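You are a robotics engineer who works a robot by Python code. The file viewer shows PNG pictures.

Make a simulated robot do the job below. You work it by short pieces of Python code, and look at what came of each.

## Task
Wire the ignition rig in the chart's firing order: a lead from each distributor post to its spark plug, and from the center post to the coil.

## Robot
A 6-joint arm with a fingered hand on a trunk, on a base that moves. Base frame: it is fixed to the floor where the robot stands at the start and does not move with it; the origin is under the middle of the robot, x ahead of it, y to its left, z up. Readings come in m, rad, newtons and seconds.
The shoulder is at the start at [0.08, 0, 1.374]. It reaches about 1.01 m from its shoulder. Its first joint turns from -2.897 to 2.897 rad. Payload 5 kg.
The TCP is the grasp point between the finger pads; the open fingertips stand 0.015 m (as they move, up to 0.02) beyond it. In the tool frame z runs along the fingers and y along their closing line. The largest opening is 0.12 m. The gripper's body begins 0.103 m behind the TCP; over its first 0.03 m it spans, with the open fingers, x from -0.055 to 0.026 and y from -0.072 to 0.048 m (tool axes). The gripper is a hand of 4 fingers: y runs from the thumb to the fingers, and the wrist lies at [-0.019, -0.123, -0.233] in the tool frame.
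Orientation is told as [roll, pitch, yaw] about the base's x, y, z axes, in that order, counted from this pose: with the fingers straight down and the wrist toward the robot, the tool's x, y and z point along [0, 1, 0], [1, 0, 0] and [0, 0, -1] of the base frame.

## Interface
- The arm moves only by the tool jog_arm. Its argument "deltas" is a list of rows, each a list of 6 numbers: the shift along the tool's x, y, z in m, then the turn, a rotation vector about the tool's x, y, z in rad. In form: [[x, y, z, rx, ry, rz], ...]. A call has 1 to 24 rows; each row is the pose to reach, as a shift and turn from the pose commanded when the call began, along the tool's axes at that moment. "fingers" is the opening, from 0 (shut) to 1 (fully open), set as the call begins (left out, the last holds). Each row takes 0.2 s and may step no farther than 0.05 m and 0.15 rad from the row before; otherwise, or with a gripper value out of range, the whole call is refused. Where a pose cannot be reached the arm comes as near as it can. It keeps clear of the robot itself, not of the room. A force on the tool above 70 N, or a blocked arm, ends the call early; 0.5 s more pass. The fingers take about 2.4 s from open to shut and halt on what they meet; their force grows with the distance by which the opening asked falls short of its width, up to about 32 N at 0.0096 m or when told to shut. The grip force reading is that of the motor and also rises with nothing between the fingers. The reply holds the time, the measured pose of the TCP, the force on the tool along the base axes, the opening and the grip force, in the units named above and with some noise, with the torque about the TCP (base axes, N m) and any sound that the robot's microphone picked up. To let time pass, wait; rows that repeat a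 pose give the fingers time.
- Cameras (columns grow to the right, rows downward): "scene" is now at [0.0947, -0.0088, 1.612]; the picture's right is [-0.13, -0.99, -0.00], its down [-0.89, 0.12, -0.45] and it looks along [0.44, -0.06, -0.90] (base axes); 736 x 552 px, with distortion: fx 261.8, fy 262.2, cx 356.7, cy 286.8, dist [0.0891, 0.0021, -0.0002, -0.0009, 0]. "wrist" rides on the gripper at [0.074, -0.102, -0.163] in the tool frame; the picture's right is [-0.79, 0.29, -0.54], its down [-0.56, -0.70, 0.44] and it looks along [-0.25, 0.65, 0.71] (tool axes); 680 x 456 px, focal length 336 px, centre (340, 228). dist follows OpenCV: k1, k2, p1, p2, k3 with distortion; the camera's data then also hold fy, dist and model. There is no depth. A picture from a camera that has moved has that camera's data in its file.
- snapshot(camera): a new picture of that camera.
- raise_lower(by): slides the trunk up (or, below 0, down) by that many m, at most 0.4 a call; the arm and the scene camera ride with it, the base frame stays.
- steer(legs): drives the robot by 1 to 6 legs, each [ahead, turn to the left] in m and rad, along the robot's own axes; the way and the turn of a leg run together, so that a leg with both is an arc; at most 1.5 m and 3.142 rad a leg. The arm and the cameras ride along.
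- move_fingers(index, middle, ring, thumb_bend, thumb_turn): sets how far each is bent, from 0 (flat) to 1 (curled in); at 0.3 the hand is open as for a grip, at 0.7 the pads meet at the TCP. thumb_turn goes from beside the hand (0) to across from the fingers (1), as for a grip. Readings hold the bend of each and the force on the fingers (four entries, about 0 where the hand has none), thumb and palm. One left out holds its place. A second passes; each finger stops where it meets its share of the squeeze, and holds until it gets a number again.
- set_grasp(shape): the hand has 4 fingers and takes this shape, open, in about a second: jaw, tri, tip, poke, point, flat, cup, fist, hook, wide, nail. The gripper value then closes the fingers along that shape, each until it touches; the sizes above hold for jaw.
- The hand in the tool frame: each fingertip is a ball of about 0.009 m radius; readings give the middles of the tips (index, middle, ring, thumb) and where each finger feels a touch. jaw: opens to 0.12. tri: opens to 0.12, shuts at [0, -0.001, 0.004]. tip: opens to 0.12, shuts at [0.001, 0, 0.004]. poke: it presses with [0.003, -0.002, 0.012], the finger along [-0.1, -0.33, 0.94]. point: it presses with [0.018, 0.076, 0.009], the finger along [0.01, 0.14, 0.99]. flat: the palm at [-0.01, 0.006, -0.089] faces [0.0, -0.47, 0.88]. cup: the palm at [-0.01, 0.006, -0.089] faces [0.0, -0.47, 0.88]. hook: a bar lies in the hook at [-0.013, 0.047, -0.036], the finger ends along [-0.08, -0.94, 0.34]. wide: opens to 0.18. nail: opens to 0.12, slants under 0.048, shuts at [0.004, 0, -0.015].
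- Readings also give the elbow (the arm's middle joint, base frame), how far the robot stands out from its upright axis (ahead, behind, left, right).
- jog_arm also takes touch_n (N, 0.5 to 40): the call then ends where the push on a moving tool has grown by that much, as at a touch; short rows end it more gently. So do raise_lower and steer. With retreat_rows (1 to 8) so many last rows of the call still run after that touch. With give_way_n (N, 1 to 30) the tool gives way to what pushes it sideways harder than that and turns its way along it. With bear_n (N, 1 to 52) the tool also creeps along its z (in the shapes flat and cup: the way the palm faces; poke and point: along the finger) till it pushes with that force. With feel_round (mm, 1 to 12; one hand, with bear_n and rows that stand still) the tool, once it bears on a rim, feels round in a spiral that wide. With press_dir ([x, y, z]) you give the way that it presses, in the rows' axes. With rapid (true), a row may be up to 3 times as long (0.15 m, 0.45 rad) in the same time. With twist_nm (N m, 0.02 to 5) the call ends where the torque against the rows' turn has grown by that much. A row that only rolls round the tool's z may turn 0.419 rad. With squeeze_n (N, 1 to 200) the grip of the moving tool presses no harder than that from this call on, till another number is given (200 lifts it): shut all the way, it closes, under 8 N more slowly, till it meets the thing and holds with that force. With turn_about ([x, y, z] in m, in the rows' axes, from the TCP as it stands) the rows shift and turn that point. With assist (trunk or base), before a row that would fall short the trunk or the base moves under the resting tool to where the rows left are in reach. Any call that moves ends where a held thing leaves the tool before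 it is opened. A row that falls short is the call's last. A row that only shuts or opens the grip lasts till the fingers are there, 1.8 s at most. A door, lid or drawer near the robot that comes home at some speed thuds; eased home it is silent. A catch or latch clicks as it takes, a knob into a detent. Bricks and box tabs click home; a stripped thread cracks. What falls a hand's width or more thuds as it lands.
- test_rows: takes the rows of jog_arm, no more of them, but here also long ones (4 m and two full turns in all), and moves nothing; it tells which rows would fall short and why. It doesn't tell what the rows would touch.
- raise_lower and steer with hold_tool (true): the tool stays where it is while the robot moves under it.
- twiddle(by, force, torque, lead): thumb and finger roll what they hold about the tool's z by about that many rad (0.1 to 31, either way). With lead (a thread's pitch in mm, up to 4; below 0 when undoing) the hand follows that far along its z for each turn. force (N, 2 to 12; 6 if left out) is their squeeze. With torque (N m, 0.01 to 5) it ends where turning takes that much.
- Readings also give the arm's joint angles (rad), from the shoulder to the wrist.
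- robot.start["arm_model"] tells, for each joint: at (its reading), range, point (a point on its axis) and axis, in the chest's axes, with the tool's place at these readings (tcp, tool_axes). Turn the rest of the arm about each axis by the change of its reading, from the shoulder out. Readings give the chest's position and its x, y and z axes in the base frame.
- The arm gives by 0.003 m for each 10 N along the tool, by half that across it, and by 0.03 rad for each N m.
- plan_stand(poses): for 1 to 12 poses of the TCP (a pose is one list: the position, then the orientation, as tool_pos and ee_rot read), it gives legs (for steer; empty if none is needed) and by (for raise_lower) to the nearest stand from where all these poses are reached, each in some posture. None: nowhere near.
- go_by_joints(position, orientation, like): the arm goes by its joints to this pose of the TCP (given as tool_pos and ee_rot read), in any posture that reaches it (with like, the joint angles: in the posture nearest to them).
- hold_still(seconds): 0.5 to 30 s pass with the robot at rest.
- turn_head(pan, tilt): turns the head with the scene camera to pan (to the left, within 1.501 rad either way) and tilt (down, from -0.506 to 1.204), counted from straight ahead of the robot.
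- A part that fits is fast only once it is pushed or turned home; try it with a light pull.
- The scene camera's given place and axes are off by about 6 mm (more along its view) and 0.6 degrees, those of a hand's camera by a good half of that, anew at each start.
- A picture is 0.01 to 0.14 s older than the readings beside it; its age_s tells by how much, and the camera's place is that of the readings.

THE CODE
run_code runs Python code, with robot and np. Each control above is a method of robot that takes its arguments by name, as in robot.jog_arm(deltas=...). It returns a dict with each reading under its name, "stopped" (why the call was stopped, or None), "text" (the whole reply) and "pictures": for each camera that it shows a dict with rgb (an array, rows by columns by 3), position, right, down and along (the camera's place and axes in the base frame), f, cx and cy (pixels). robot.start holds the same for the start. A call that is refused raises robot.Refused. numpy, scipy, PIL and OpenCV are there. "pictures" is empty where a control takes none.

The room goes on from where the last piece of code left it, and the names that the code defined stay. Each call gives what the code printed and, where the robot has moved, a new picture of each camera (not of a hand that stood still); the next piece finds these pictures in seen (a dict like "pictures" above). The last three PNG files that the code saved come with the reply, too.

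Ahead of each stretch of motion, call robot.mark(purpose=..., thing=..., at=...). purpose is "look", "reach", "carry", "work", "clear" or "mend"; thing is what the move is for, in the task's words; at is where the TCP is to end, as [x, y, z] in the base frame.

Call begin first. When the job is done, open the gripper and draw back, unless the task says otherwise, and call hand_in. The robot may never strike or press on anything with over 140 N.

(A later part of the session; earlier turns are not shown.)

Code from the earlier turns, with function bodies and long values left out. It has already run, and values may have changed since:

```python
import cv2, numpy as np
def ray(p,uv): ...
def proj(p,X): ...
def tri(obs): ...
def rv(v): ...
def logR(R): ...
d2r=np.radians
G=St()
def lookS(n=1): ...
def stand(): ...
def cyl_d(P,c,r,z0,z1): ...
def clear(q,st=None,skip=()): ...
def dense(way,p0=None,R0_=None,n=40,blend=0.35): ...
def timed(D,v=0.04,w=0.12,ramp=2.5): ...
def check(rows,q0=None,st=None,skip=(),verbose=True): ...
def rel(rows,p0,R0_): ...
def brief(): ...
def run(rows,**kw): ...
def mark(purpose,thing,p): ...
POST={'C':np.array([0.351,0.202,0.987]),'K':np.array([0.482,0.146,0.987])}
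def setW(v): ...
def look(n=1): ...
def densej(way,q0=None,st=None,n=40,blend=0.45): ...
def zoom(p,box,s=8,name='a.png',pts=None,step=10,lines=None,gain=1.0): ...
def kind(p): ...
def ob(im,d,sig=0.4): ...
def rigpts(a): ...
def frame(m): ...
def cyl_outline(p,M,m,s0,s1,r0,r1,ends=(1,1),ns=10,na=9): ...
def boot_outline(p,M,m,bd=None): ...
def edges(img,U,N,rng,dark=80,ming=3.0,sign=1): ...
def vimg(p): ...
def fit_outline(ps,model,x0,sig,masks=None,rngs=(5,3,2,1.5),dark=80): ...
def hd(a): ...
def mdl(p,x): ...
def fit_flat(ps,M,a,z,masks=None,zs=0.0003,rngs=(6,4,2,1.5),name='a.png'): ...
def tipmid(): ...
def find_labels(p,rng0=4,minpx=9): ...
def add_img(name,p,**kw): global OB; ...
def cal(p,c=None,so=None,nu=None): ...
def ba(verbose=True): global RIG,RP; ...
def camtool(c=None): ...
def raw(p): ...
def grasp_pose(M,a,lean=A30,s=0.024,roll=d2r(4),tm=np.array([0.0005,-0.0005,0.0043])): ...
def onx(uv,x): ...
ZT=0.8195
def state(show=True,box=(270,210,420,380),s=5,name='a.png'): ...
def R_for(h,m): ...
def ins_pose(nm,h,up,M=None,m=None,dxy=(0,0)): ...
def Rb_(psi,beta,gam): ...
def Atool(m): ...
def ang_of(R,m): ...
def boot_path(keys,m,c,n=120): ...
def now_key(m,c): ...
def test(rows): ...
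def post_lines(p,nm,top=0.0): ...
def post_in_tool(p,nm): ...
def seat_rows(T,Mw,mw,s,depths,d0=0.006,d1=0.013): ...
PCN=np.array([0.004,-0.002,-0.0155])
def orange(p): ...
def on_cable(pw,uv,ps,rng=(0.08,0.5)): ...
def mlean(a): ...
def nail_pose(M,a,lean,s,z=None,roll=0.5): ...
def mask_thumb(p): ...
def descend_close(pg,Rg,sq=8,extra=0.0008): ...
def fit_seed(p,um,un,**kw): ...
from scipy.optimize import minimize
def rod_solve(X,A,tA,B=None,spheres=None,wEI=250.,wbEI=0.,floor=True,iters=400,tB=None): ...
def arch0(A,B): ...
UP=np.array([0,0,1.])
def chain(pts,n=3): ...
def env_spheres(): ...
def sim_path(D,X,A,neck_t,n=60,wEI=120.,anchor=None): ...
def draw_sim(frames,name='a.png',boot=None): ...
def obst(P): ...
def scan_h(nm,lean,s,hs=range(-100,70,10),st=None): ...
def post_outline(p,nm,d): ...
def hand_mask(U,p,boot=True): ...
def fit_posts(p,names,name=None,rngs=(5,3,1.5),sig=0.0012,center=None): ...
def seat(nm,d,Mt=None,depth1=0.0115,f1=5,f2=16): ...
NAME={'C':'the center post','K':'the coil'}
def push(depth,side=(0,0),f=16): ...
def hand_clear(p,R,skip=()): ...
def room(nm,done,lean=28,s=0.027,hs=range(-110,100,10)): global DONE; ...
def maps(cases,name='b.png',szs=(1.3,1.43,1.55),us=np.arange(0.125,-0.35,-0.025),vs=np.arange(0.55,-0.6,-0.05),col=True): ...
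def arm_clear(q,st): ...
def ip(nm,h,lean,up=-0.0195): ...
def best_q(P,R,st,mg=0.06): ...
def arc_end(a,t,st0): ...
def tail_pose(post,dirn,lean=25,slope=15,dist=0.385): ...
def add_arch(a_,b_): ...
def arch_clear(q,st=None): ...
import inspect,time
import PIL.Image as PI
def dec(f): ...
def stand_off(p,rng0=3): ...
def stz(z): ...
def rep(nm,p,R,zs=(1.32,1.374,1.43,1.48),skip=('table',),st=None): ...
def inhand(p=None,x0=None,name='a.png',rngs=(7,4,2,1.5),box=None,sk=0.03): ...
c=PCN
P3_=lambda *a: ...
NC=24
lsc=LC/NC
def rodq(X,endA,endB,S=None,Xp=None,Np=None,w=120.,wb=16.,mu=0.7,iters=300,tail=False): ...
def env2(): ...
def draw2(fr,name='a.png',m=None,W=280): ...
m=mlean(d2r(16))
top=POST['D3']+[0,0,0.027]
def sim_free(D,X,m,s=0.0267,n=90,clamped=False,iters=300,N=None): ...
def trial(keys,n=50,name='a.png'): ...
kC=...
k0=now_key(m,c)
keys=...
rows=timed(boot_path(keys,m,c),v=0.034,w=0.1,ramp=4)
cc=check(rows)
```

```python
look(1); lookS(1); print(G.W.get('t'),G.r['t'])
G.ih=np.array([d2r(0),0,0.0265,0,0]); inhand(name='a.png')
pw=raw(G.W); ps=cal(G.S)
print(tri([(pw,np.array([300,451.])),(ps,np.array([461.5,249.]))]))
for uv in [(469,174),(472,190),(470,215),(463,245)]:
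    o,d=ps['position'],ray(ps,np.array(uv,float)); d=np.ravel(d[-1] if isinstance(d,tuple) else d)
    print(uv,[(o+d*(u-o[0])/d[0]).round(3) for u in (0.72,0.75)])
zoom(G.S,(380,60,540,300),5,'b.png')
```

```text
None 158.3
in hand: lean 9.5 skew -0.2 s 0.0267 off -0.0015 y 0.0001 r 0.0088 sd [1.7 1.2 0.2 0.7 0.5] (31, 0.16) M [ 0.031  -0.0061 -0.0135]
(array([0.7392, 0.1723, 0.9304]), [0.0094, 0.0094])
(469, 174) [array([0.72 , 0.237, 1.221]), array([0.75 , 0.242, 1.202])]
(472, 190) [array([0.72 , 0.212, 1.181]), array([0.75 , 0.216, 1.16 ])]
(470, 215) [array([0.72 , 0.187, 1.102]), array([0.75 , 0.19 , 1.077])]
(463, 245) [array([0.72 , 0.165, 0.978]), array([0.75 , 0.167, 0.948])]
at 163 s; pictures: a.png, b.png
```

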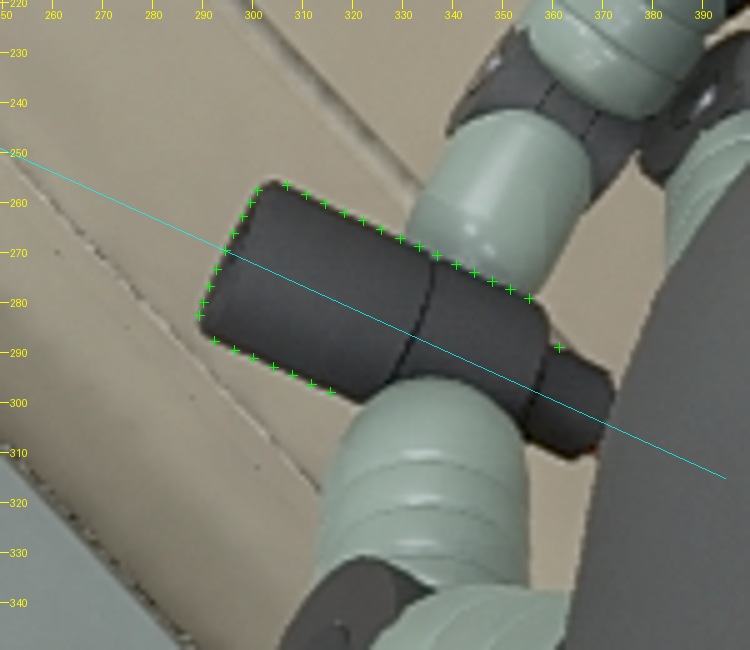

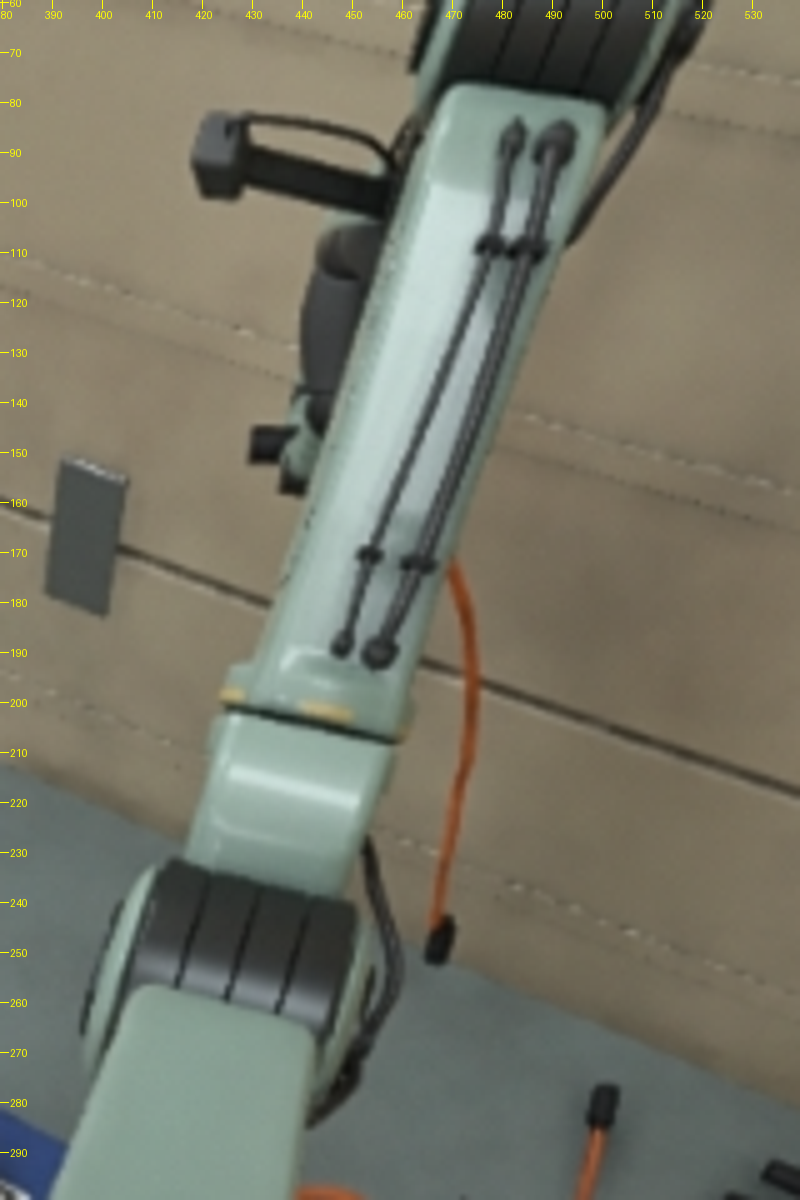

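```python
RODP=dict(w=120.,wb=16.,tk=0.0,mu=0.7)
def rodq(X,endA,endB,S=None,Xp=None,Np=None,iters=300,tail=False):
    w,wb,mu=RODP['w'],RODP['wb'],RODP['mu']
    n=len(X); L0=np.full(n-1,lsc); rad=np.full(n,0.0035); W=np.full(n,w*lsc); kb=np.full(n-2,1/lsc)
    if tail: L0[-2:]=0.02125; rad[-2:]=0.0088; W[-2:]=(wb*0.85,wb*0.15); kb[-1]*=40; kb[-2]*=RODP['tk']; rad[-3]=0.006
    ks=2e6; kc=5e5; sc=0.001
    free=np.ones(n,bool); X=X.copy()
    if endA is not None: free[0]=False; X[0]=endA[0]
    if endB is not None: free[-1]=False; X[-1]=endB[0]
    if S is not None: S=S[np.linalg.norm(X[:,None]-S[None,:,:3],axis=2).min(0)<S[:,3]+0.04]
    def full(P):
        g=np.zeros_like(P); e=np.diff(P,axis=0); l=np.sqrt((e*e).sum(1)); t=e/l[:,None]
        E=0.5*ks*((l-L0)**2).sum(); ge=ks*(l-L0)[:,None]*t
        c=(t[:-1]*t[1:]).sum(1); E+=(kb*(1-c)).sum()
        gt=np.zeros_like(t); gt[:-1]-=kb[:,None]*t[1:]; gt[1:]-=kb[:,None]*t[:-1]
        if endA is not None and endA[1] is not None: E+=2/lsc*(1-t[0]@endA[1]); gt[0]-=2/lsc*endA[1]
        if endB is not None and endB[1] is not None: E+=2/lsc*(1+t[-1]@endB[1]); gt[-1]+=2/lsc*endB[1]
        ge+=(gt-t*(gt*t).sum(1)[:,None])/l[:,None]; g[1:]+=ge; g[:-1]-=ge
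        E+=(W*P[:,2]).sum(); g[:,2]+=W
        on=(P[:,0]>0.145)&(P[:,1]<0.58)&(P[:,1]>-0.69)&(P[:,2]>ZT-0.02)
        d=np.minimum(P[:,2]-ZT-rad,0)*on; E+=0.5*kc*(d*d).sum(); g[:,2]+=kc*d; N=-kc*d
        if Np is not None:
            dx=(P-Xp)[:,:2]; r=np.sqrt((dx**2).sum(1)+0.0005**2); E+=(mu*Np*r).sum(); g[:,:2]+=(mu*Np/r)[:,None]*dx
        if S is not None and len(S):
            for w_ in (0,0.5):
                Q=P[:-1]*(1-w_)+P[1:]*w_; D=Q[:,None]-S[None,:,:3]; nn=np.sqrt((D*D).sum(2)); d=np.minimum(nn-S[:,3]-rad[:-1,None],0)
                if w_==0: d[0]=0
                E+=0.5*kc*(d*d).sum(); gq=((kc*d/nn)[...,None]*D).sum(1); g[:-1]+=gq*(1-w_); g[1:]+=gq*w_
        return E,g,N
    def f(y):
        P=X.copy(); P[free]=y.reshape(-1,3)*sc; E,g,_=full(P); return E,g[free].ravel()*sc
    s=minimize(f,X[free].ravel()/sc,jac=True,method='L-BFGS-B',options=dict(maxiter=iters,maxcor=40,ftol=1e-15,gtol=1e-8))
    X[free]=s.x.reshape(-1,3)*sc; E,g,N=full(X)
    return X,N,-g[0],-g[-1]
m=G.bm.copy(); A=G.p+G.R@(G.bM-m*0.0425); tA=-G.R@m
print(A,tA,np.degrees(ang_of(G.R,m)))
def hang(A,tA,dirn=None):
    hdir=np.r_[tA[:2],0] if dirn is None else hd(dirn); hdir=hdir/np.linalg.norm(hdir)
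    a0=np.arcsin(tA[2]); s=(np.arange(NC+2)+0.5)/NC; a=-1.5+(a0+1.5)*np.exp(-s*3)
    L=np.r_[np.full(NC,lsc),0.02125,0.02125]
    return np.r_[[A],A+np.cumsum((np.cos(a)[:,None]*hdir+np.sin(a)[:,None]*UP)*L[:,None],0)]
for w,wb in ((120,16),(120,40),(200,30),(250,50),(100,60),(350,40)):
    RODP.update(w=w,wb=wb); X=rodq(hang(A,tA),(A,tA),None,tail=True,iters=4000)[0]
    A2=POST['P3']+[0,0,0.023]; X2=rodq(hang(A2,UP*0.999,0.3),(A2,UP),None,tail=True,iters=4000)[0]
    d=X2[NC]-X2[NC-2]
    print(w,wb,'tail neck',X[NC].round(3),'px',proj(ps,X[[6,10,14,NC]]).round(0).tolist(),'| plug: reach %.3f z %.3f top %.3f slope %.0f'%(np.linalg.norm(X2[NC,:2]-A2[:2]),X2[NC,2],X2[:,2].max(),np.degrees(np.arcsin(-d[2]/np.linalg.norm(d)))))
look(1); inhand(name=None)
```

```text
[0.715  0.3177 1.2726] [ 0.3794 -0.919   0.1073] [112.4325   6.1599   0.3458]
120 16 tail neck [0.804 0.101 0.989] px [[478.0, 161.0], [488.0, 179.0], [492.0, 196.0], [492.0, 235.0]] | plug: reach 0.233 z 0.765 top 0.983 slope 84
120 40 tail neck [0.785 0.149 0.96 ] px [[475.0, 164.0], [481.0, 183.0], [481.0, 201.0], [473.0, 239.0]] | plug: reach 0.233 z 0.765 top 0.983 slope 84
200 30 tail neck [0.781 0.158 0.953] px [[474.0, 165.0], [478.0, 184.0], [478.0, 202.0], [469.0, 240.0]] | plug: reach 0.233 z 0.765 top 0.983 slope 84
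250 50 tail neck [0.769 0.187 0.939] px [[471.0, 167.0], [473.0, 187.0], [470.0, 205.0], [459.0, 241.0]] | plug: reach 0.234 z 0.765 top 0.983 slope 84
100 60 tail neck [0.777 0.167 0.951] px [[474.0, 165.0], [478.0, 184.0], [477.0, 203.0], [466.0, 240.0]] | plug: reach 0.234 z 0.765 top 0.983 slope 84
350 40 tail neck [0.765 0.196 0.934] px [[470.0, 168.0], [471.0, 188.0], [467.0, 206.0], [456.0, 242.0]] | plug: reach 0.234 z 0.765 top 0.983 slope 84
in hand: lean 3.9 skew -0.7 s 0.0277 off -0.0010 y 0.0000 r 0.0089 sd [1.8 1.2 0.2 0.7 0.5] (32, 0.11) M [ 0.0321 -0.0063 -0.0155]
at 167 s; pictures: none, as the robot has not moved
```

```python
ims=[]
for k in ['W14','W15','W16','W17']:
    P=globals()[k]; ims.append(P['rgb']); print(k,P['tp'].round(3),np.degrees(ang_of(P['tR'],mlean(d2r(25)))).round(0))
PI.fromarray(np.vstack([np.hstack(ims[:2]),np.hstack(ims[2:])])).save('a.png')
RODP.update(w=220,wb=40,tk=0)
for nm in ('P3','D3'):
    A2=POST[nm]+[0,0,0.023]; X2=hang(A2+[0,0,0.2],UP*0.999,0.3)
    X2=rodq(X2,(A2+[0,0,0.2],UP),None,tail=True,iters=3000)[0]
    print('free drop',(X2[0]-X2[NC]).round(3))
    for dz in np.linspace(0.19,0,20):
        X2=rodq(X2-[0,0,0.005],(A2+[0,0,dz],UP),None,tail=True,iters=800)[0]
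    d=X2[NC]-X2[NC-2]
    print(nm,'reach %.3f z %.3f top %.3f slope %.0f'%(np.linalg.norm(X2[NC,:2]-A2[:2]),X2[NC,2],X2[:,2].max(),np.degrees(np.arcsin(-d[2]/np.linalg.norm(d)))),X2[-1].round(3))
look(1); inhand(name=None)
```

```text
W14 [0.402 0.219 1.027] [-175.   84.   24.]
W15 [0.4   0.218 0.998] [-176.   84.   24.]
W16 [0.4   0.219 0.991] [-176.   84.   24.]
W17 [0.47  0.298 1.169] [ 90. -15.   0.]
free drop [-0.211 -0.065  0.184]
P3 reach 0.286 z 0.828 top 0.998 slope 53 [0.54  0.438 0.828]
free drop [-0.211 -0.065  0.184]
D3 reach 0.262 z 0.871 top 1.069 slope 62 [0.626 0.318 0.828]
in hand: lean 1.8 skew 1.6 s 0.0272 off -0.0008 y 0.0000 r 0.0088 sd [2.  1.5 0.2 0.7 0.5] (31, 0.12) M [ 0.0317 -0.0052 -0.0163]
at 170 s; pictures: a.png
```

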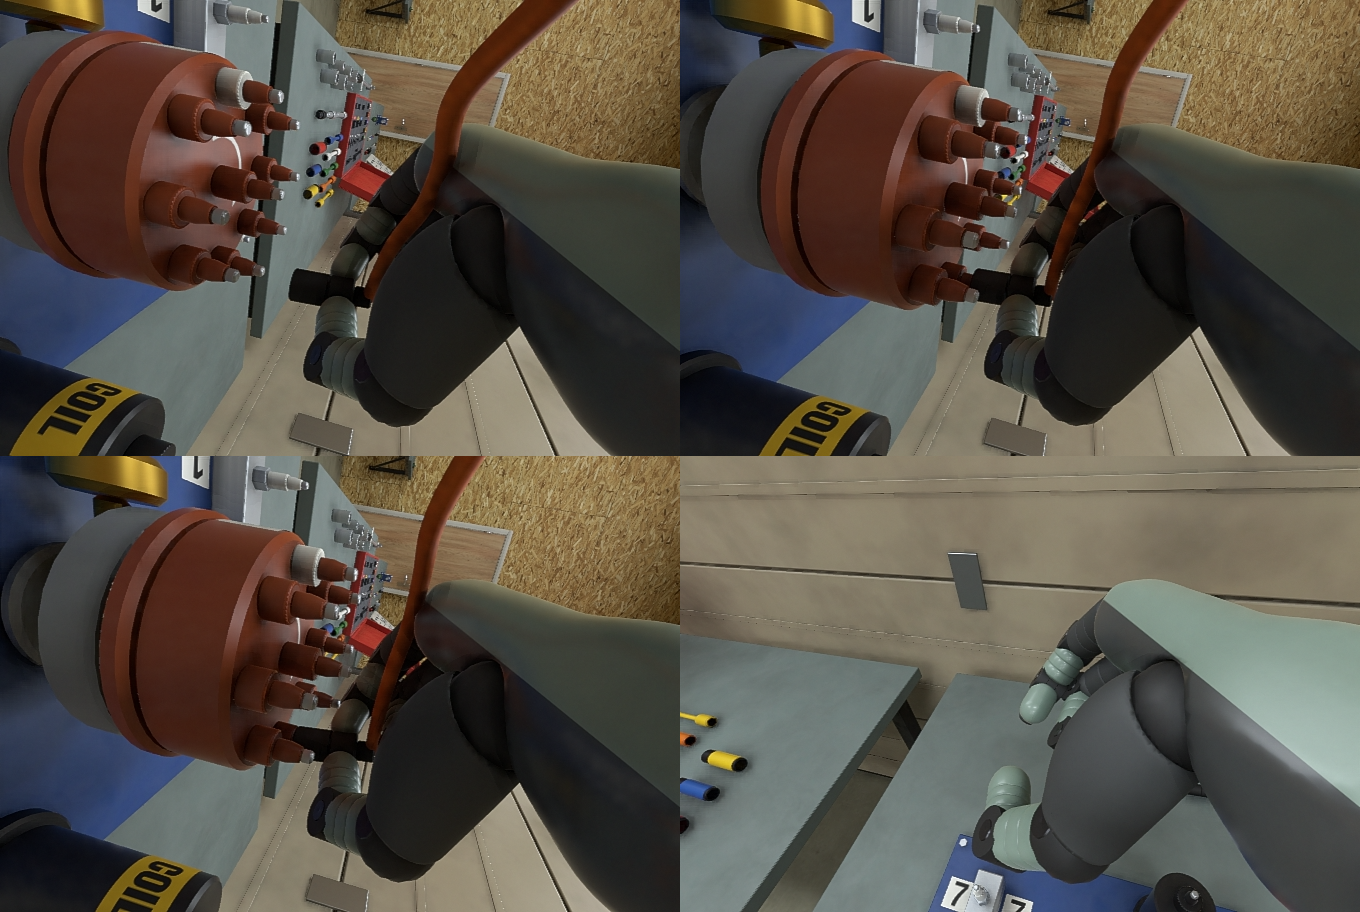

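```python
for ln in (0,5,10):
    print(ln,[(h,hand_clear(*ip('P3',h,ln),skip=('P3',)),None if best_q(*ip('P3',h,ln),stand(),0.02) is None else best_q(*ip('P3',h,ln),stand(),0.02)[[1,4]].round(2).tolist()) for h in (-50,-60,-70)])
def K_(p,phi,tau,h): return (np.array(p,float),d2r(phi+180),d2r(90-tau),d2r(h-phi))
m=mlean(d2r(-1)); k0=now_key(m,c); print(np.degrees(k0[1:]))
topP=POST['P3']+[0,0,0.027]
def simc(keys,n=70,X=None,name='a.png',show=True,extra=0.045):
    D=boot_path(keys,m,c,n=400)
    rows=timed(D,v=0.045,w=0.13); cc=check(rows)
    if cc: print('q6',np.array(cc['qs'])[:,4].round(2))
    D=D+[(D[-1][0]-[0,0,z],D[-1][1]) for z in np.linspace(0,extra,30)]
    A=D[0][0]+D[0][1]@(PCN-m*0.016); tA=-D[0][1]@m
    if X is None: X=rodq(hang(A,tA),(A,tA),None,tail=True,iters=3000)[0]
    o_=sim_free(D,X,m,n=n,iters=600,clamped=True)
    for o in o_[::5]+[o_[-1]]:
        X=o[0]; d=X[-1]-X[NC]; e=X[NC]-X[0]
        print(o[2].round(3),'neck',X[NC].round(3),'cable hd %.0f r %.3f'%(np.degrees(np.arctan2(e[1],e[0])),np.linalg.norm(e[:2])),'boot hd %.0f slope %.0f'%(np.degrees(np.arctan2(d[1],d[0])),np.degrees(np.arcsin(-d[2]/0.0426))))
    draw2([o_[i] for i in (n//5,2*n//5,3*n//5,4*n//5,n-1)],name)
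    return o_,rows
kP=[k0,K_((0.60,0.41,1.25),-45,62,-60),K_((0.49,0.46,1.18),-5,45,-55),K_((0.42,0.46,1.07),22,38,-58),K_((0.355,0.405,1.0),10,28,-60),K_(topP+[0,0,0.025],-30,10,-60)]
t0=time.time(); oP,rowsP=simc(kP); print(time.time()-t0)
```

```text
0 [(-50, (-0.0076, 'thumb', 'P1'), [-0.04, -1.57]), (-60, (0.0004, 'thumb', 'P1'), [0.06, -1.72]), (-70, (0.0063, 'cam', 'table'), [0.17, -1.85])]
5 [(-50, (-0.0036, 'thumb', 'P1'), [-0.06, -1.56]), (-60, (0.0023, 'thumb', 'P1'), [0.05, -1.71]), (-70, (0.0098, 'thumb', 'P1'), [0.15, -1.84])]
10 [(-50, (0.0004, 'thumb', 'P1'), [-0.07, -1.54]), (-60, (0.0046, 'thumb', 'P1'), [0.03, -1.7]), (-70, (0.0113, 'thumb', 'P1'), [0.13, -1.83])]
[108.8315  -4.2153   0.1415]
rows 23 clear (0.042, 'idx', 'P3', 21) joint margin 0.04 max step 0.16 end q [-0.8   0.03  1.65 -1.43 -1.72 -0.08]
q6 [-1.77 -1.8  -1.84 -1.88 -1.91 -1.93 -1.95 -1.96 -1.97 -1.96 -1.95 -1.92 -1.89 -1.84 -1.79 -1.75 -1.75 -1.74 -1.74 -1.74 -1.73 -1.72 -1.72]
[0.714 0.33  1.253] neck [0.762 0.183 0.927] cable hd -71 r 0.142 boot hd 14 slope 87
[0.677 0.356 1.251] neck [0.751 0.206 0.944] cable hd -63 r 0.159 boot hd 37 slope 87
[0.639 0.382 1.245] neck [0.743 0.238 0.956] cable hd -54 r 0.172 boot hd 140 slope 87
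[0.601 0.404 1.237] neck [0.736 0.278 0.962] cable hd -44 r 0.182 boot hd 86 slope 87
[0.564 0.425 1.222] neck [0.728 0.332 0.957] cable hd -31 r 0.187 boot hd 157 slope 86
[0.53  0.442 1.2  ] neck [0.715 0.393 0.942] cable hd -17 r 0.192 boot hd 111 slope 87
[0.496 0.449 1.171] neck [0.693 0.446 0.919] cable hd -4 r 0.196 boot hd -71 slope 87
[0.471 0.448 1.134] neck [0.666 0.497 0.884] cable hd 10 r 0.199 boot hd 162 slope 86
[0.448 0.449 1.095] neck [0.664 0.532 0.867] cable hd 17 r 0.228 boot hd -118 slope 67
[0.42  0.444 1.057] neck [0.646 0.554 0.849] cable hd 22 r 0.247 boot hd -75 slope 28
[0.393 0.421 1.028] neck [0.618 0.535 0.828] cable hd 24 r 0.248 boot hd -24 slope 0
[0.369 0.396 1.003] neck [0.615 0.509 0.828] cable hd 22 r 0.269 boot hd 12 slope 0
[0.34  0.372 0.979] neck [0.609 0.474 0.837] cable hd 18 r 0.288 boot hd 44 slope 11
[0.318 0.354 0.953] neck [0.585 0.438 0.834] cable hd 15 r 0.285 boot hd 52 slope 8
[0.318 0.354 0.917] neck [0.599 0.43  0.828] cable hd 13 r 0.296 boot hd 76 slope -0
34.22800421714783
at 170 s; pictures: a.png
```

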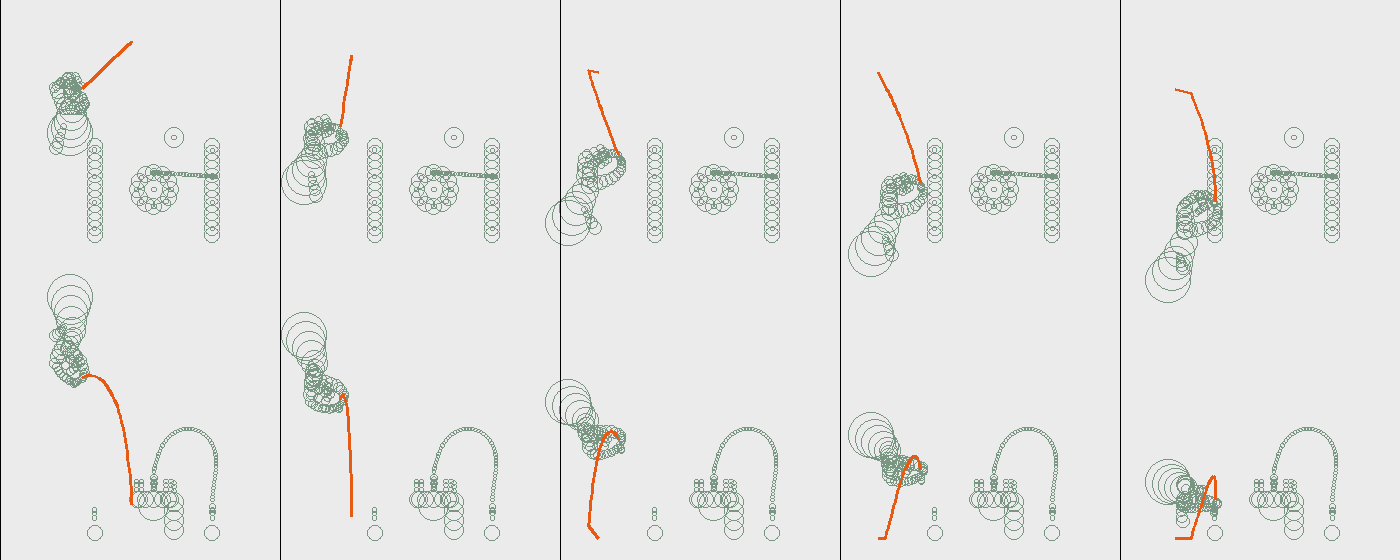

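```python
kP=[k0,K_((0.61,0.39,1.255),-40,62,-58),K_((0.52,0.425,1.215),4,45,-50),K_((0.465,0.43,1.145),22,38,-55),K_((0.41,0.415,1.07),18,32,-62),K_((0.35,0.388,1.005),6,22,-66),K_(topP+[0,0,0.025],-35,7,-68)]
oP,rowsP=simc(kP)
```

```text
rows 24 clear (0.042, 'idx', 'P3', 23) joint margin 0.02 max step 0.18 end q [-0.78  0.12  1.51 -1.47 -1.83 -0.04]
q6 [-1.77 -1.8  -1.84 -1.88 -1.91 -1.94 -1.96 -1.98 -1.98 -1.98 -1.97 -1.95 -1.9  -1.85 -1.78 -1.73 -1.74 -1.75 -1.77 -1.78 -1.81 -1.83 -1.84 -1.83]
[0.714 0.33  1.253] neck [0.762 0.183 0.927] cable hd -71 r 0.142 boot hd 14 slope 87
[0.676 0.351 1.251] neck [0.758 0.203 0.946] cable hd -61 r 0.160 boot hd -31 slope 87
[0.638 0.371 1.247] neck [0.757 0.237 0.961] cable hd -49 r 0.174 boot hd -30 slope 87
[0.599 0.389 1.24 ] neck [0.758 0.293 0.969] cable hd -32 r 0.184 boot hd 6 slope 87
[0.562 0.406 1.227] neck [0.751 0.376 0.967] cable hd -12 r 0.190 boot hd 171 slope 87
[0.526 0.415 1.206] neck [0.72  0.448 0.954] cable hd 6 r 0.196 boot hd -147 slope 87
[0.498 0.419 1.173] neck [0.685 0.495 0.925] cable hd 18 r 0.199 boot hd 177 slope 86
[0.472 0.419 1.139] neck [0.658 0.508 0.896] cable hd 22 r 0.203 boot hd -148 slope 87
[0.446 0.412 1.104] neck [0.642 0.501 0.871] cable hd 21 r 0.212 boot hd -67 slope 86
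[0.421 0.403 1.071] neck [0.652 0.496 0.869] cable hd 19 r 0.247 boot hd 153 slope 75
[0.393 0.391 1.041] neck [0.636 0.466 0.852] cable hd 14 r 0.254 boot hd 80 slope 34
[0.364 0.377 1.012] neck [0.617 0.47  0.842] cable hd 17 r 0.267 boot hd 51 slope 19
[0.336 0.363 0.983] neck [0.601 0.461 0.843] cable hd 18 r 0.281 boot hd 44 slope 21
[0.316 0.353 0.952] neck [0.582 0.44  0.837] cable hd 15 r 0.283 boot hd 48 slope 12
[0.316 0.353 0.918] neck [0.595 0.43  0.828] cable hd 13 r 0.293 boot hd 70 slope -0
at 170 s; pictures: a.png
```

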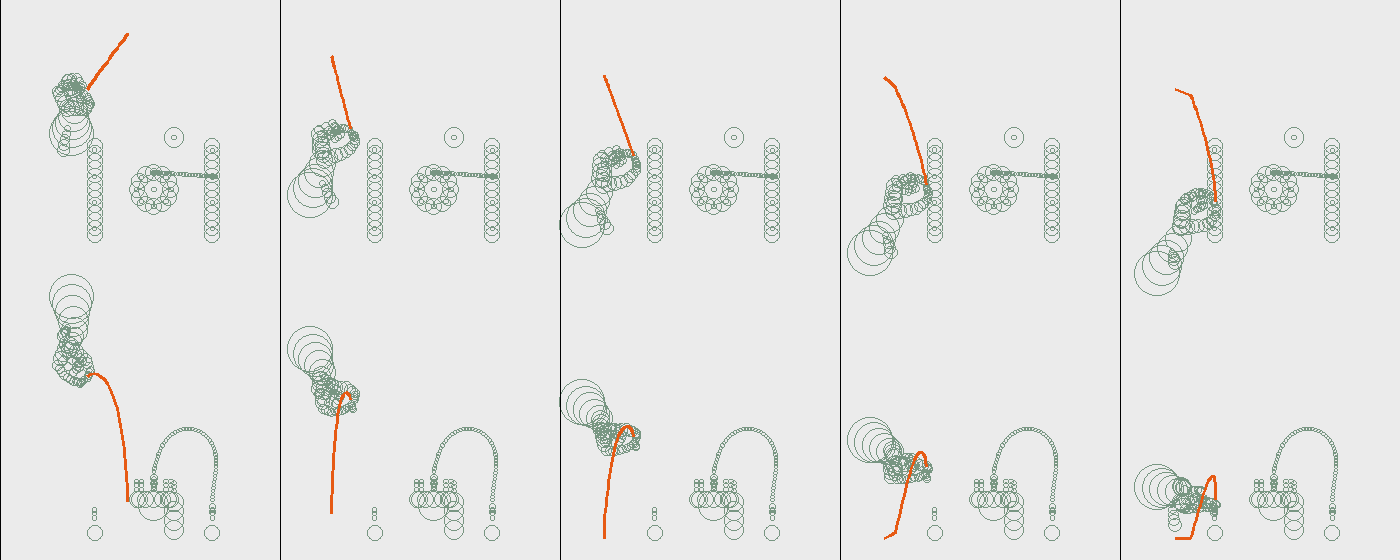

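```python
import io,contextlib
def inhand2(l0,span=(-12,0,12),name='a.png',**kw):
    best=None; base=G.ih.copy()
    for dl in span:
        G.ih=np.array([d2r(l0+dl),0,base[2],base[3],0])
        with contextlib.redirect_stdout(io.StringIO()):
            try: inhand(name=None,**kw)
            except Exception as e: continue
        sc_=G.ihq[0]-25*(G.ihq[1] or 9)
        if best is None or sc_>best[0]: best=(sc_,G.ih.copy())
    G.ih=best[1]; return inhand(name=name,rngs=(2,1.5),**kw)
mark('carry','second lead',ip('P3',-68,5,0.025)[0])
if test(rowsP):
    r=run(rowsP,squeeze_n=40)
    look(1); inhand2(-2); dP=fit_posts(raw(G.W),['P3','P5','P7'],'b.png')
    print('mouth-post',G.p+G.R@G.bM-POST['P3']-dP,G.R@G.bm)
```

```text
every row is in reach
t 175.8 p [0.3149 0.3526 0.9629] F [-0.1 -0.8  0.1] w 0.0081 grip 15.6 stop None {'touch': [[0.0044, 0.0064, -0.0154], None, None, [0.0041, -0.0109, -0.0165]]}
in hand: lean -2.7 skew -3.9 s 0.0283 off -0.0006 y 0.0002 r 0.0089 sd [1.9 1.3 0.3 0.8 0.5] (33, 0.17) M [ 0.0321 -0.0074 -0.0179]
posts shift [ 0.4  1.6 -1.3] sd [0.6 0.4 0.3] n 76 med res 0.36
mouth-post [-0.0092  0.0004  0.0272] [-0.2325  0.0458 -0.9715]
at 177 s; pictures: scene, wrist, a.png, b.png
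```

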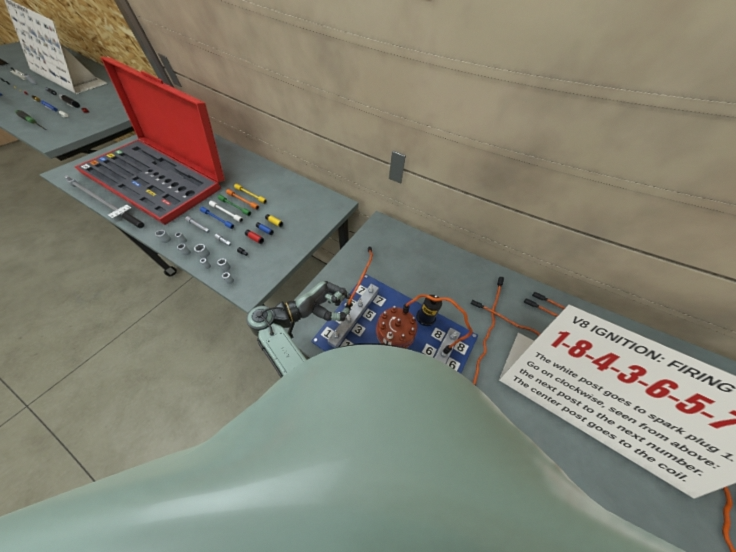

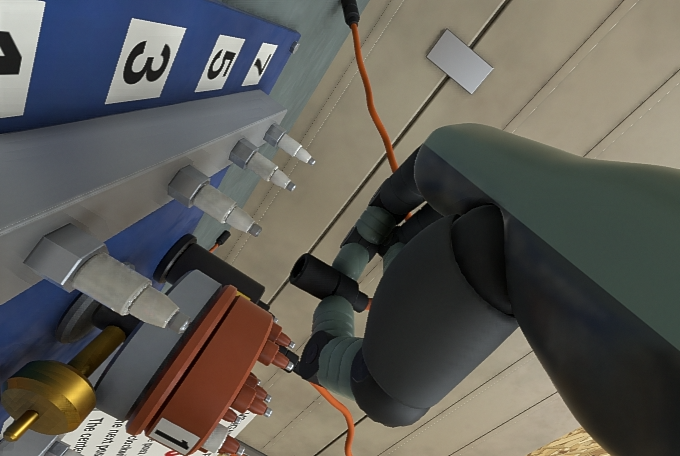

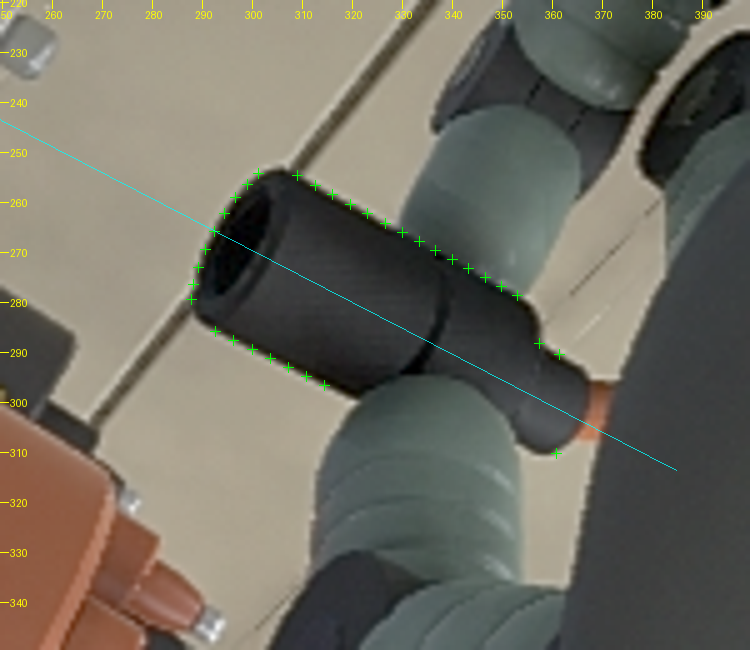

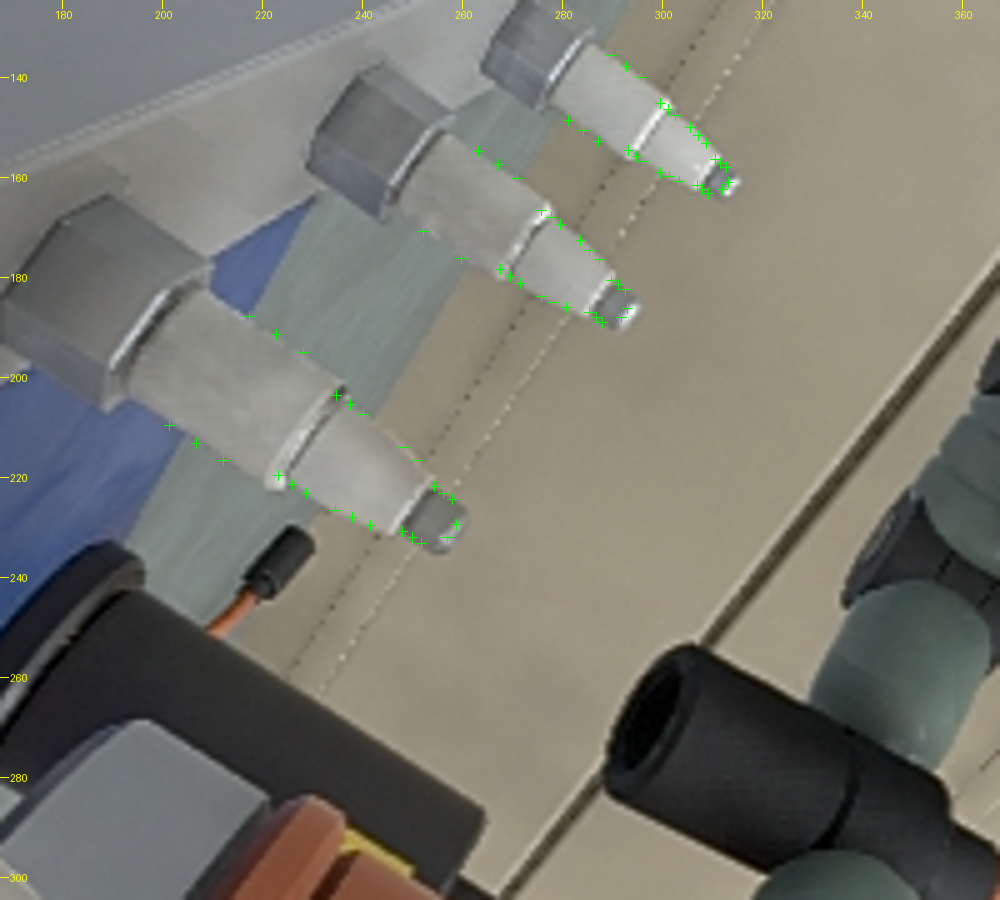

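```python
look(2); lookS(2)
inhand(name=None,sk=0.12); inhand(name=None,sk=0.05)
dP=fit_posts(raw(G.W),['P3','P5','P7'])
zoom(G.S,(330,225,410,320),9,'a.png'); zoom(G.W,(300,0,420,90),8,'b.png')
pw=raw(G.W); ps=cal(G.S)
print(tri([(pw,np.array([353,24.])),(ps,np.array([370,251.]))]))
```

```text
in hand: lean -6.6 skew -3.9 s 0.0282 off -0.0005 y 0.0000 r 0.0089 sd [1.5 1.  0.4 0.7 0.4] (33, 0.22) M [ 0.0318 -0.0075 -0.0197]
in hand: lean -6.3 skew -3.6 s 0.0281 off -0.0004 y 0.0001 r 0.0089 sd [1.5 1.  0.4 0.7 0.5] (33, 0.22) M [ 0.0318 -0.0073 -0.0194]
posts shift [ 0.2  1.5 -1.6] sd [0.6 0.3 0.3] n 74 med res 0.31
(array([0.6131, 0.4752, 0.8516]), [0.0021, 0.0021])
at 181 s; pictures: a.png, b.png
```

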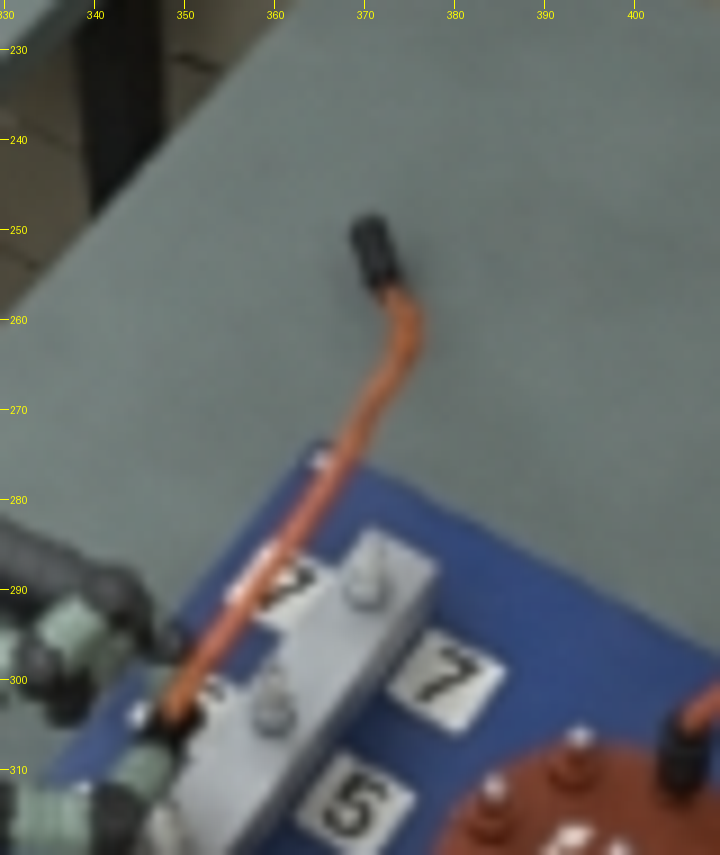

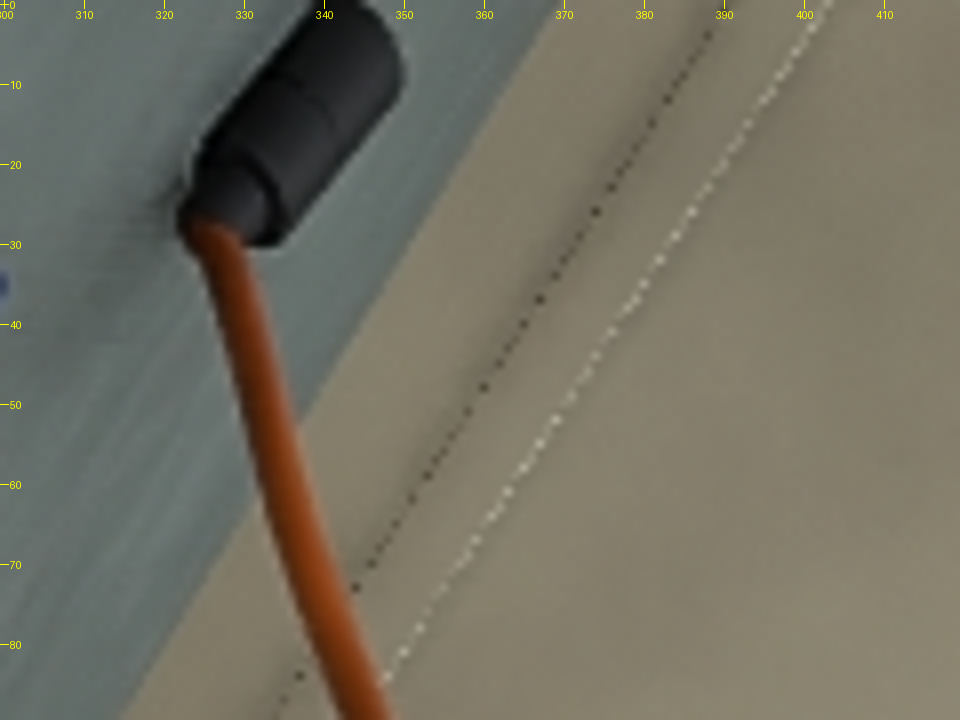

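```python
def seat2(nm,d,h=None,leff=None,dlean=0.0,f1=7,f2=16,Rfin=None):
    M,m_=G.bM.copy(),G.bm.copy(); s=G.ih[2]
    if dlean:
        Q=rv(np.array([0,-d2r(dlean),0])); pc_=M-m_*s; m_=Q@m_; M=pc_+m_*s
    lean=np.degrees(np.arctan2(m_[2],m_[0]))
    if Rfin is None:
        if h is None: z=G.R[:,2]; h=np.degrees(np.arctan2(z[1],z[0]))
        le=lean if leff is None else float(np.clip(lean,*leff))
        Rfin=R_for(d2r(h),rv(np.array([0,-d2r(le-lean),0]))@m_)
    T=POST[nm]+d; p0,R0=G.p.copy(),G.R.copy(); Mw0=p0+R0@M; mw=Rfin@m_
    tilt=np.degrees(np.arccos(-mw[2])); ang=np.linalg.norm(logR(R0.T@Rfin))
    print('mouth-post',(Mw0-T).round(4),'tilt %.1f turn %.1f'%(tilt,np.degrees(ang)))
    mark('work','lead onto '+NAME[nm],T-Rfin@M-[0,0,0.02])
    M1=T+[0,0,0.008]; n=max(2,int(np.ceil(max(np.linalg.norm(M1-Mw0)/0.005,ang/0.05)))); rows=[]
    for k in range(1,n+1):
        t=k/n; tl=min(1,t*1.25); R=R0@rv(logR(R0.T@Rfin)*tl)
        Mw=np.r_[(Mw0+(M1-Mw0)*tl)[:2],Mw0[2]+(M1[2]-Mw0[2])*t]; rows.append((Mw-R@M,R))
    dep=[-0.004,-0.0005,0.003]+([0.006,0.009,0.0115] if tilt<8 else [0.006,0.008,0.010,0.0115,0.013])
    p1=rows[-1][0]
    for x in seat_rows(T,M1,mw,s,dep): rows.append((p1+x,Rfin))
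    r=run(rows,touch_n=f1)
    got=(G.p+G.R@(M-m_*s))-(T+[0,0,s]); print('pinch rel',got.round(4),'F',G.F.round(1))
    if r['stopped'] and got[2]>-0.007: return False
    p1=rows[-1][0].copy(); p1[2]=G.p[2]; rest=0.0195+got[2]
    r=run([(p1-[0,0,k],Rfin) for k in np.arange(0.002,rest+0.0062,0.0018)],touch_n=f2)
    got=(G.p+G.R@(M-m_*s))-(T+[0,0,s]); print('pinch rel',got.round(4),r.get('heard'),r['finger forces'])
    return 'snap' in str(r.get('heard'))
look(1); inhand(name=None,sk=0.05)
ok=seat2('P3',np.array([0.0003,0.0015,-0.0012]),h=-68,leff=(5,40),dlean=-1.0); print(ok)
look(1); zoom(G.W,(220,180,420,360),5,'a.png',gain=1.4)
```

```text
in hand: lean -7.8 skew -3.4 s 0.0284 off -0.0005 y 0.0000 r 0.0089 sd [2.8 2.1 0.5 0.7 0.5] (32, 0.24) M [ 0.032  -0.0073 -0.0203]
mouth-post [-0.0101  0.0034  0.0273] tilt 14.0 turn 10.8
t 185.3 p [0.3159 0.3517 0.9232] F [0.7 0.5 0.6] w 0.0064 grip 23.0 stop None {'touch': [[0.0051, 0.0062, -0.0157], None, None, [0.0033, -0.01, -0.0169]]}
pinch rel [-0.0014 -0.002  -0.0153] F [0.7 0.5 0.6]
t 187.1 p [0.3181 0.3566 0.9186] F [ 0.7 -0.7 11.9] w 0.0039 grip 31.8 stop None {'touch': [[0.005, 0.0048, -0.0153], None, None, [0.0021, -0.0085, -0.0164]]}
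pinch rel [ 0.0009  0.0029 -0.02  ] None [28.5, 0.0, 0.1, 0.1, 28.1, 0.1]
False
at 187 s; pictures: scene, wrist, a.png
```

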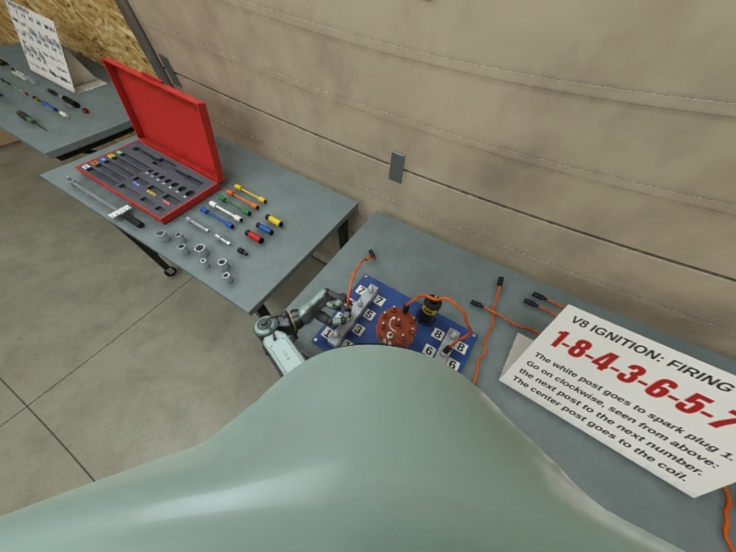

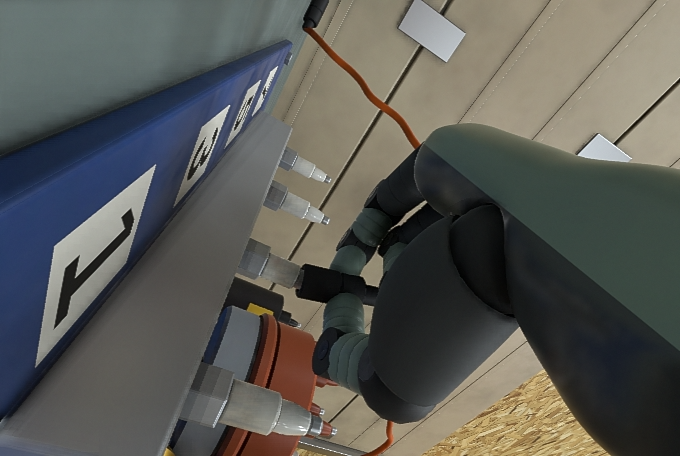

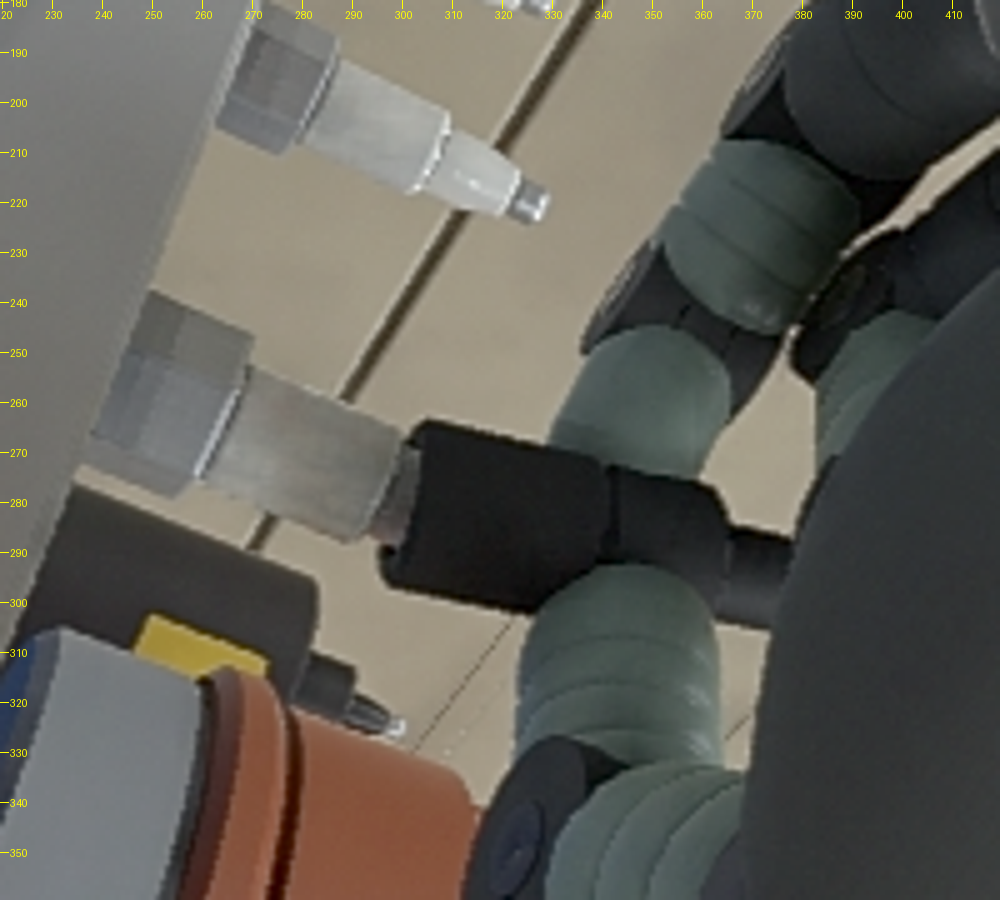

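```python
look(2); print(G.tips[[0,3]])
for l0 in (5,15,25):
    G.ih=np.array([d2r(l0),0,0.027,0,0]); inhand(name='a.png',sk=0.08)
    Mw=G.p+G.R@G.bM; mw=G.R@G.bm
    print('mouth',(Mw-POST['P3']).round(4),'pinch',(Mw-mw*G.ih[2]-POST['P3']).round(4),mw.round(3))
dP=fit_posts(raw(G.W),['P5','P7','P1'],'b.png',center=None)
mid=(G.tips[0]+G.tips[3])/2; print('tips mid',(G.p+G.R@mid-POST['P3']-dP).round(4))
for i in range(3): look(1); print(G.p.round(4))
```

```text
[[ 0.0052  0.0082 -0.0145]
 [-0.0001 -0.0132 -0.0185]]
in hand: lean 8.6 skew -3.4 s 0.0260 off -0.0025 y 0.0001 r 0.0088 sd [2.4 1.8 0.3 0.7 0.5] (31, 0.35) M [ 0.0272 -0.0111 -0.0166]
mouth [-0.0032  0.0048 -0.0139] pinch [0.0012 0.0068 0.0116] [-0.168 -0.077 -0.983]
in hand: lean 8.7 skew -3.3 s 0.0260 off -0.0025 y 0.0001 r 0.0088 sd [2.4 1.8 0.3 0.7 0.5] (31, 0.34) M [ 0.0272 -0.0111 -0.0165]
mouth [-0.0031  0.0048 -0.0139] pinch [0.0012 0.0068 0.0116] [-0.166 -0.078 -0.983]
in hand: lean 8.9 skew -3.2 s 0.0259 off -0.0025 y 0.0001 r 0.0088 sd [2.5 1.8 0.3 0.7 0.5] (31, 0.34) M [ 0.0272 -0.011  -0.0165]
mouth [-0.0031  0.0047 -0.0139] pinch [0.0012 0.0068 0.0116] [-0.163 -0.081 -0.983]
posts shift [-0.8  2.9  0.1] sd [0.2 0.2 0.3] n 73 med res 0.43
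tips mid [0.0034 0.0016 0.0115]
[0.3186 0.3563 0.9212]
[0.3186 0.3563 0.9212]
[0.3186 0.3563 0.9212]
at 187 s; pictures: a.png, b.png
```

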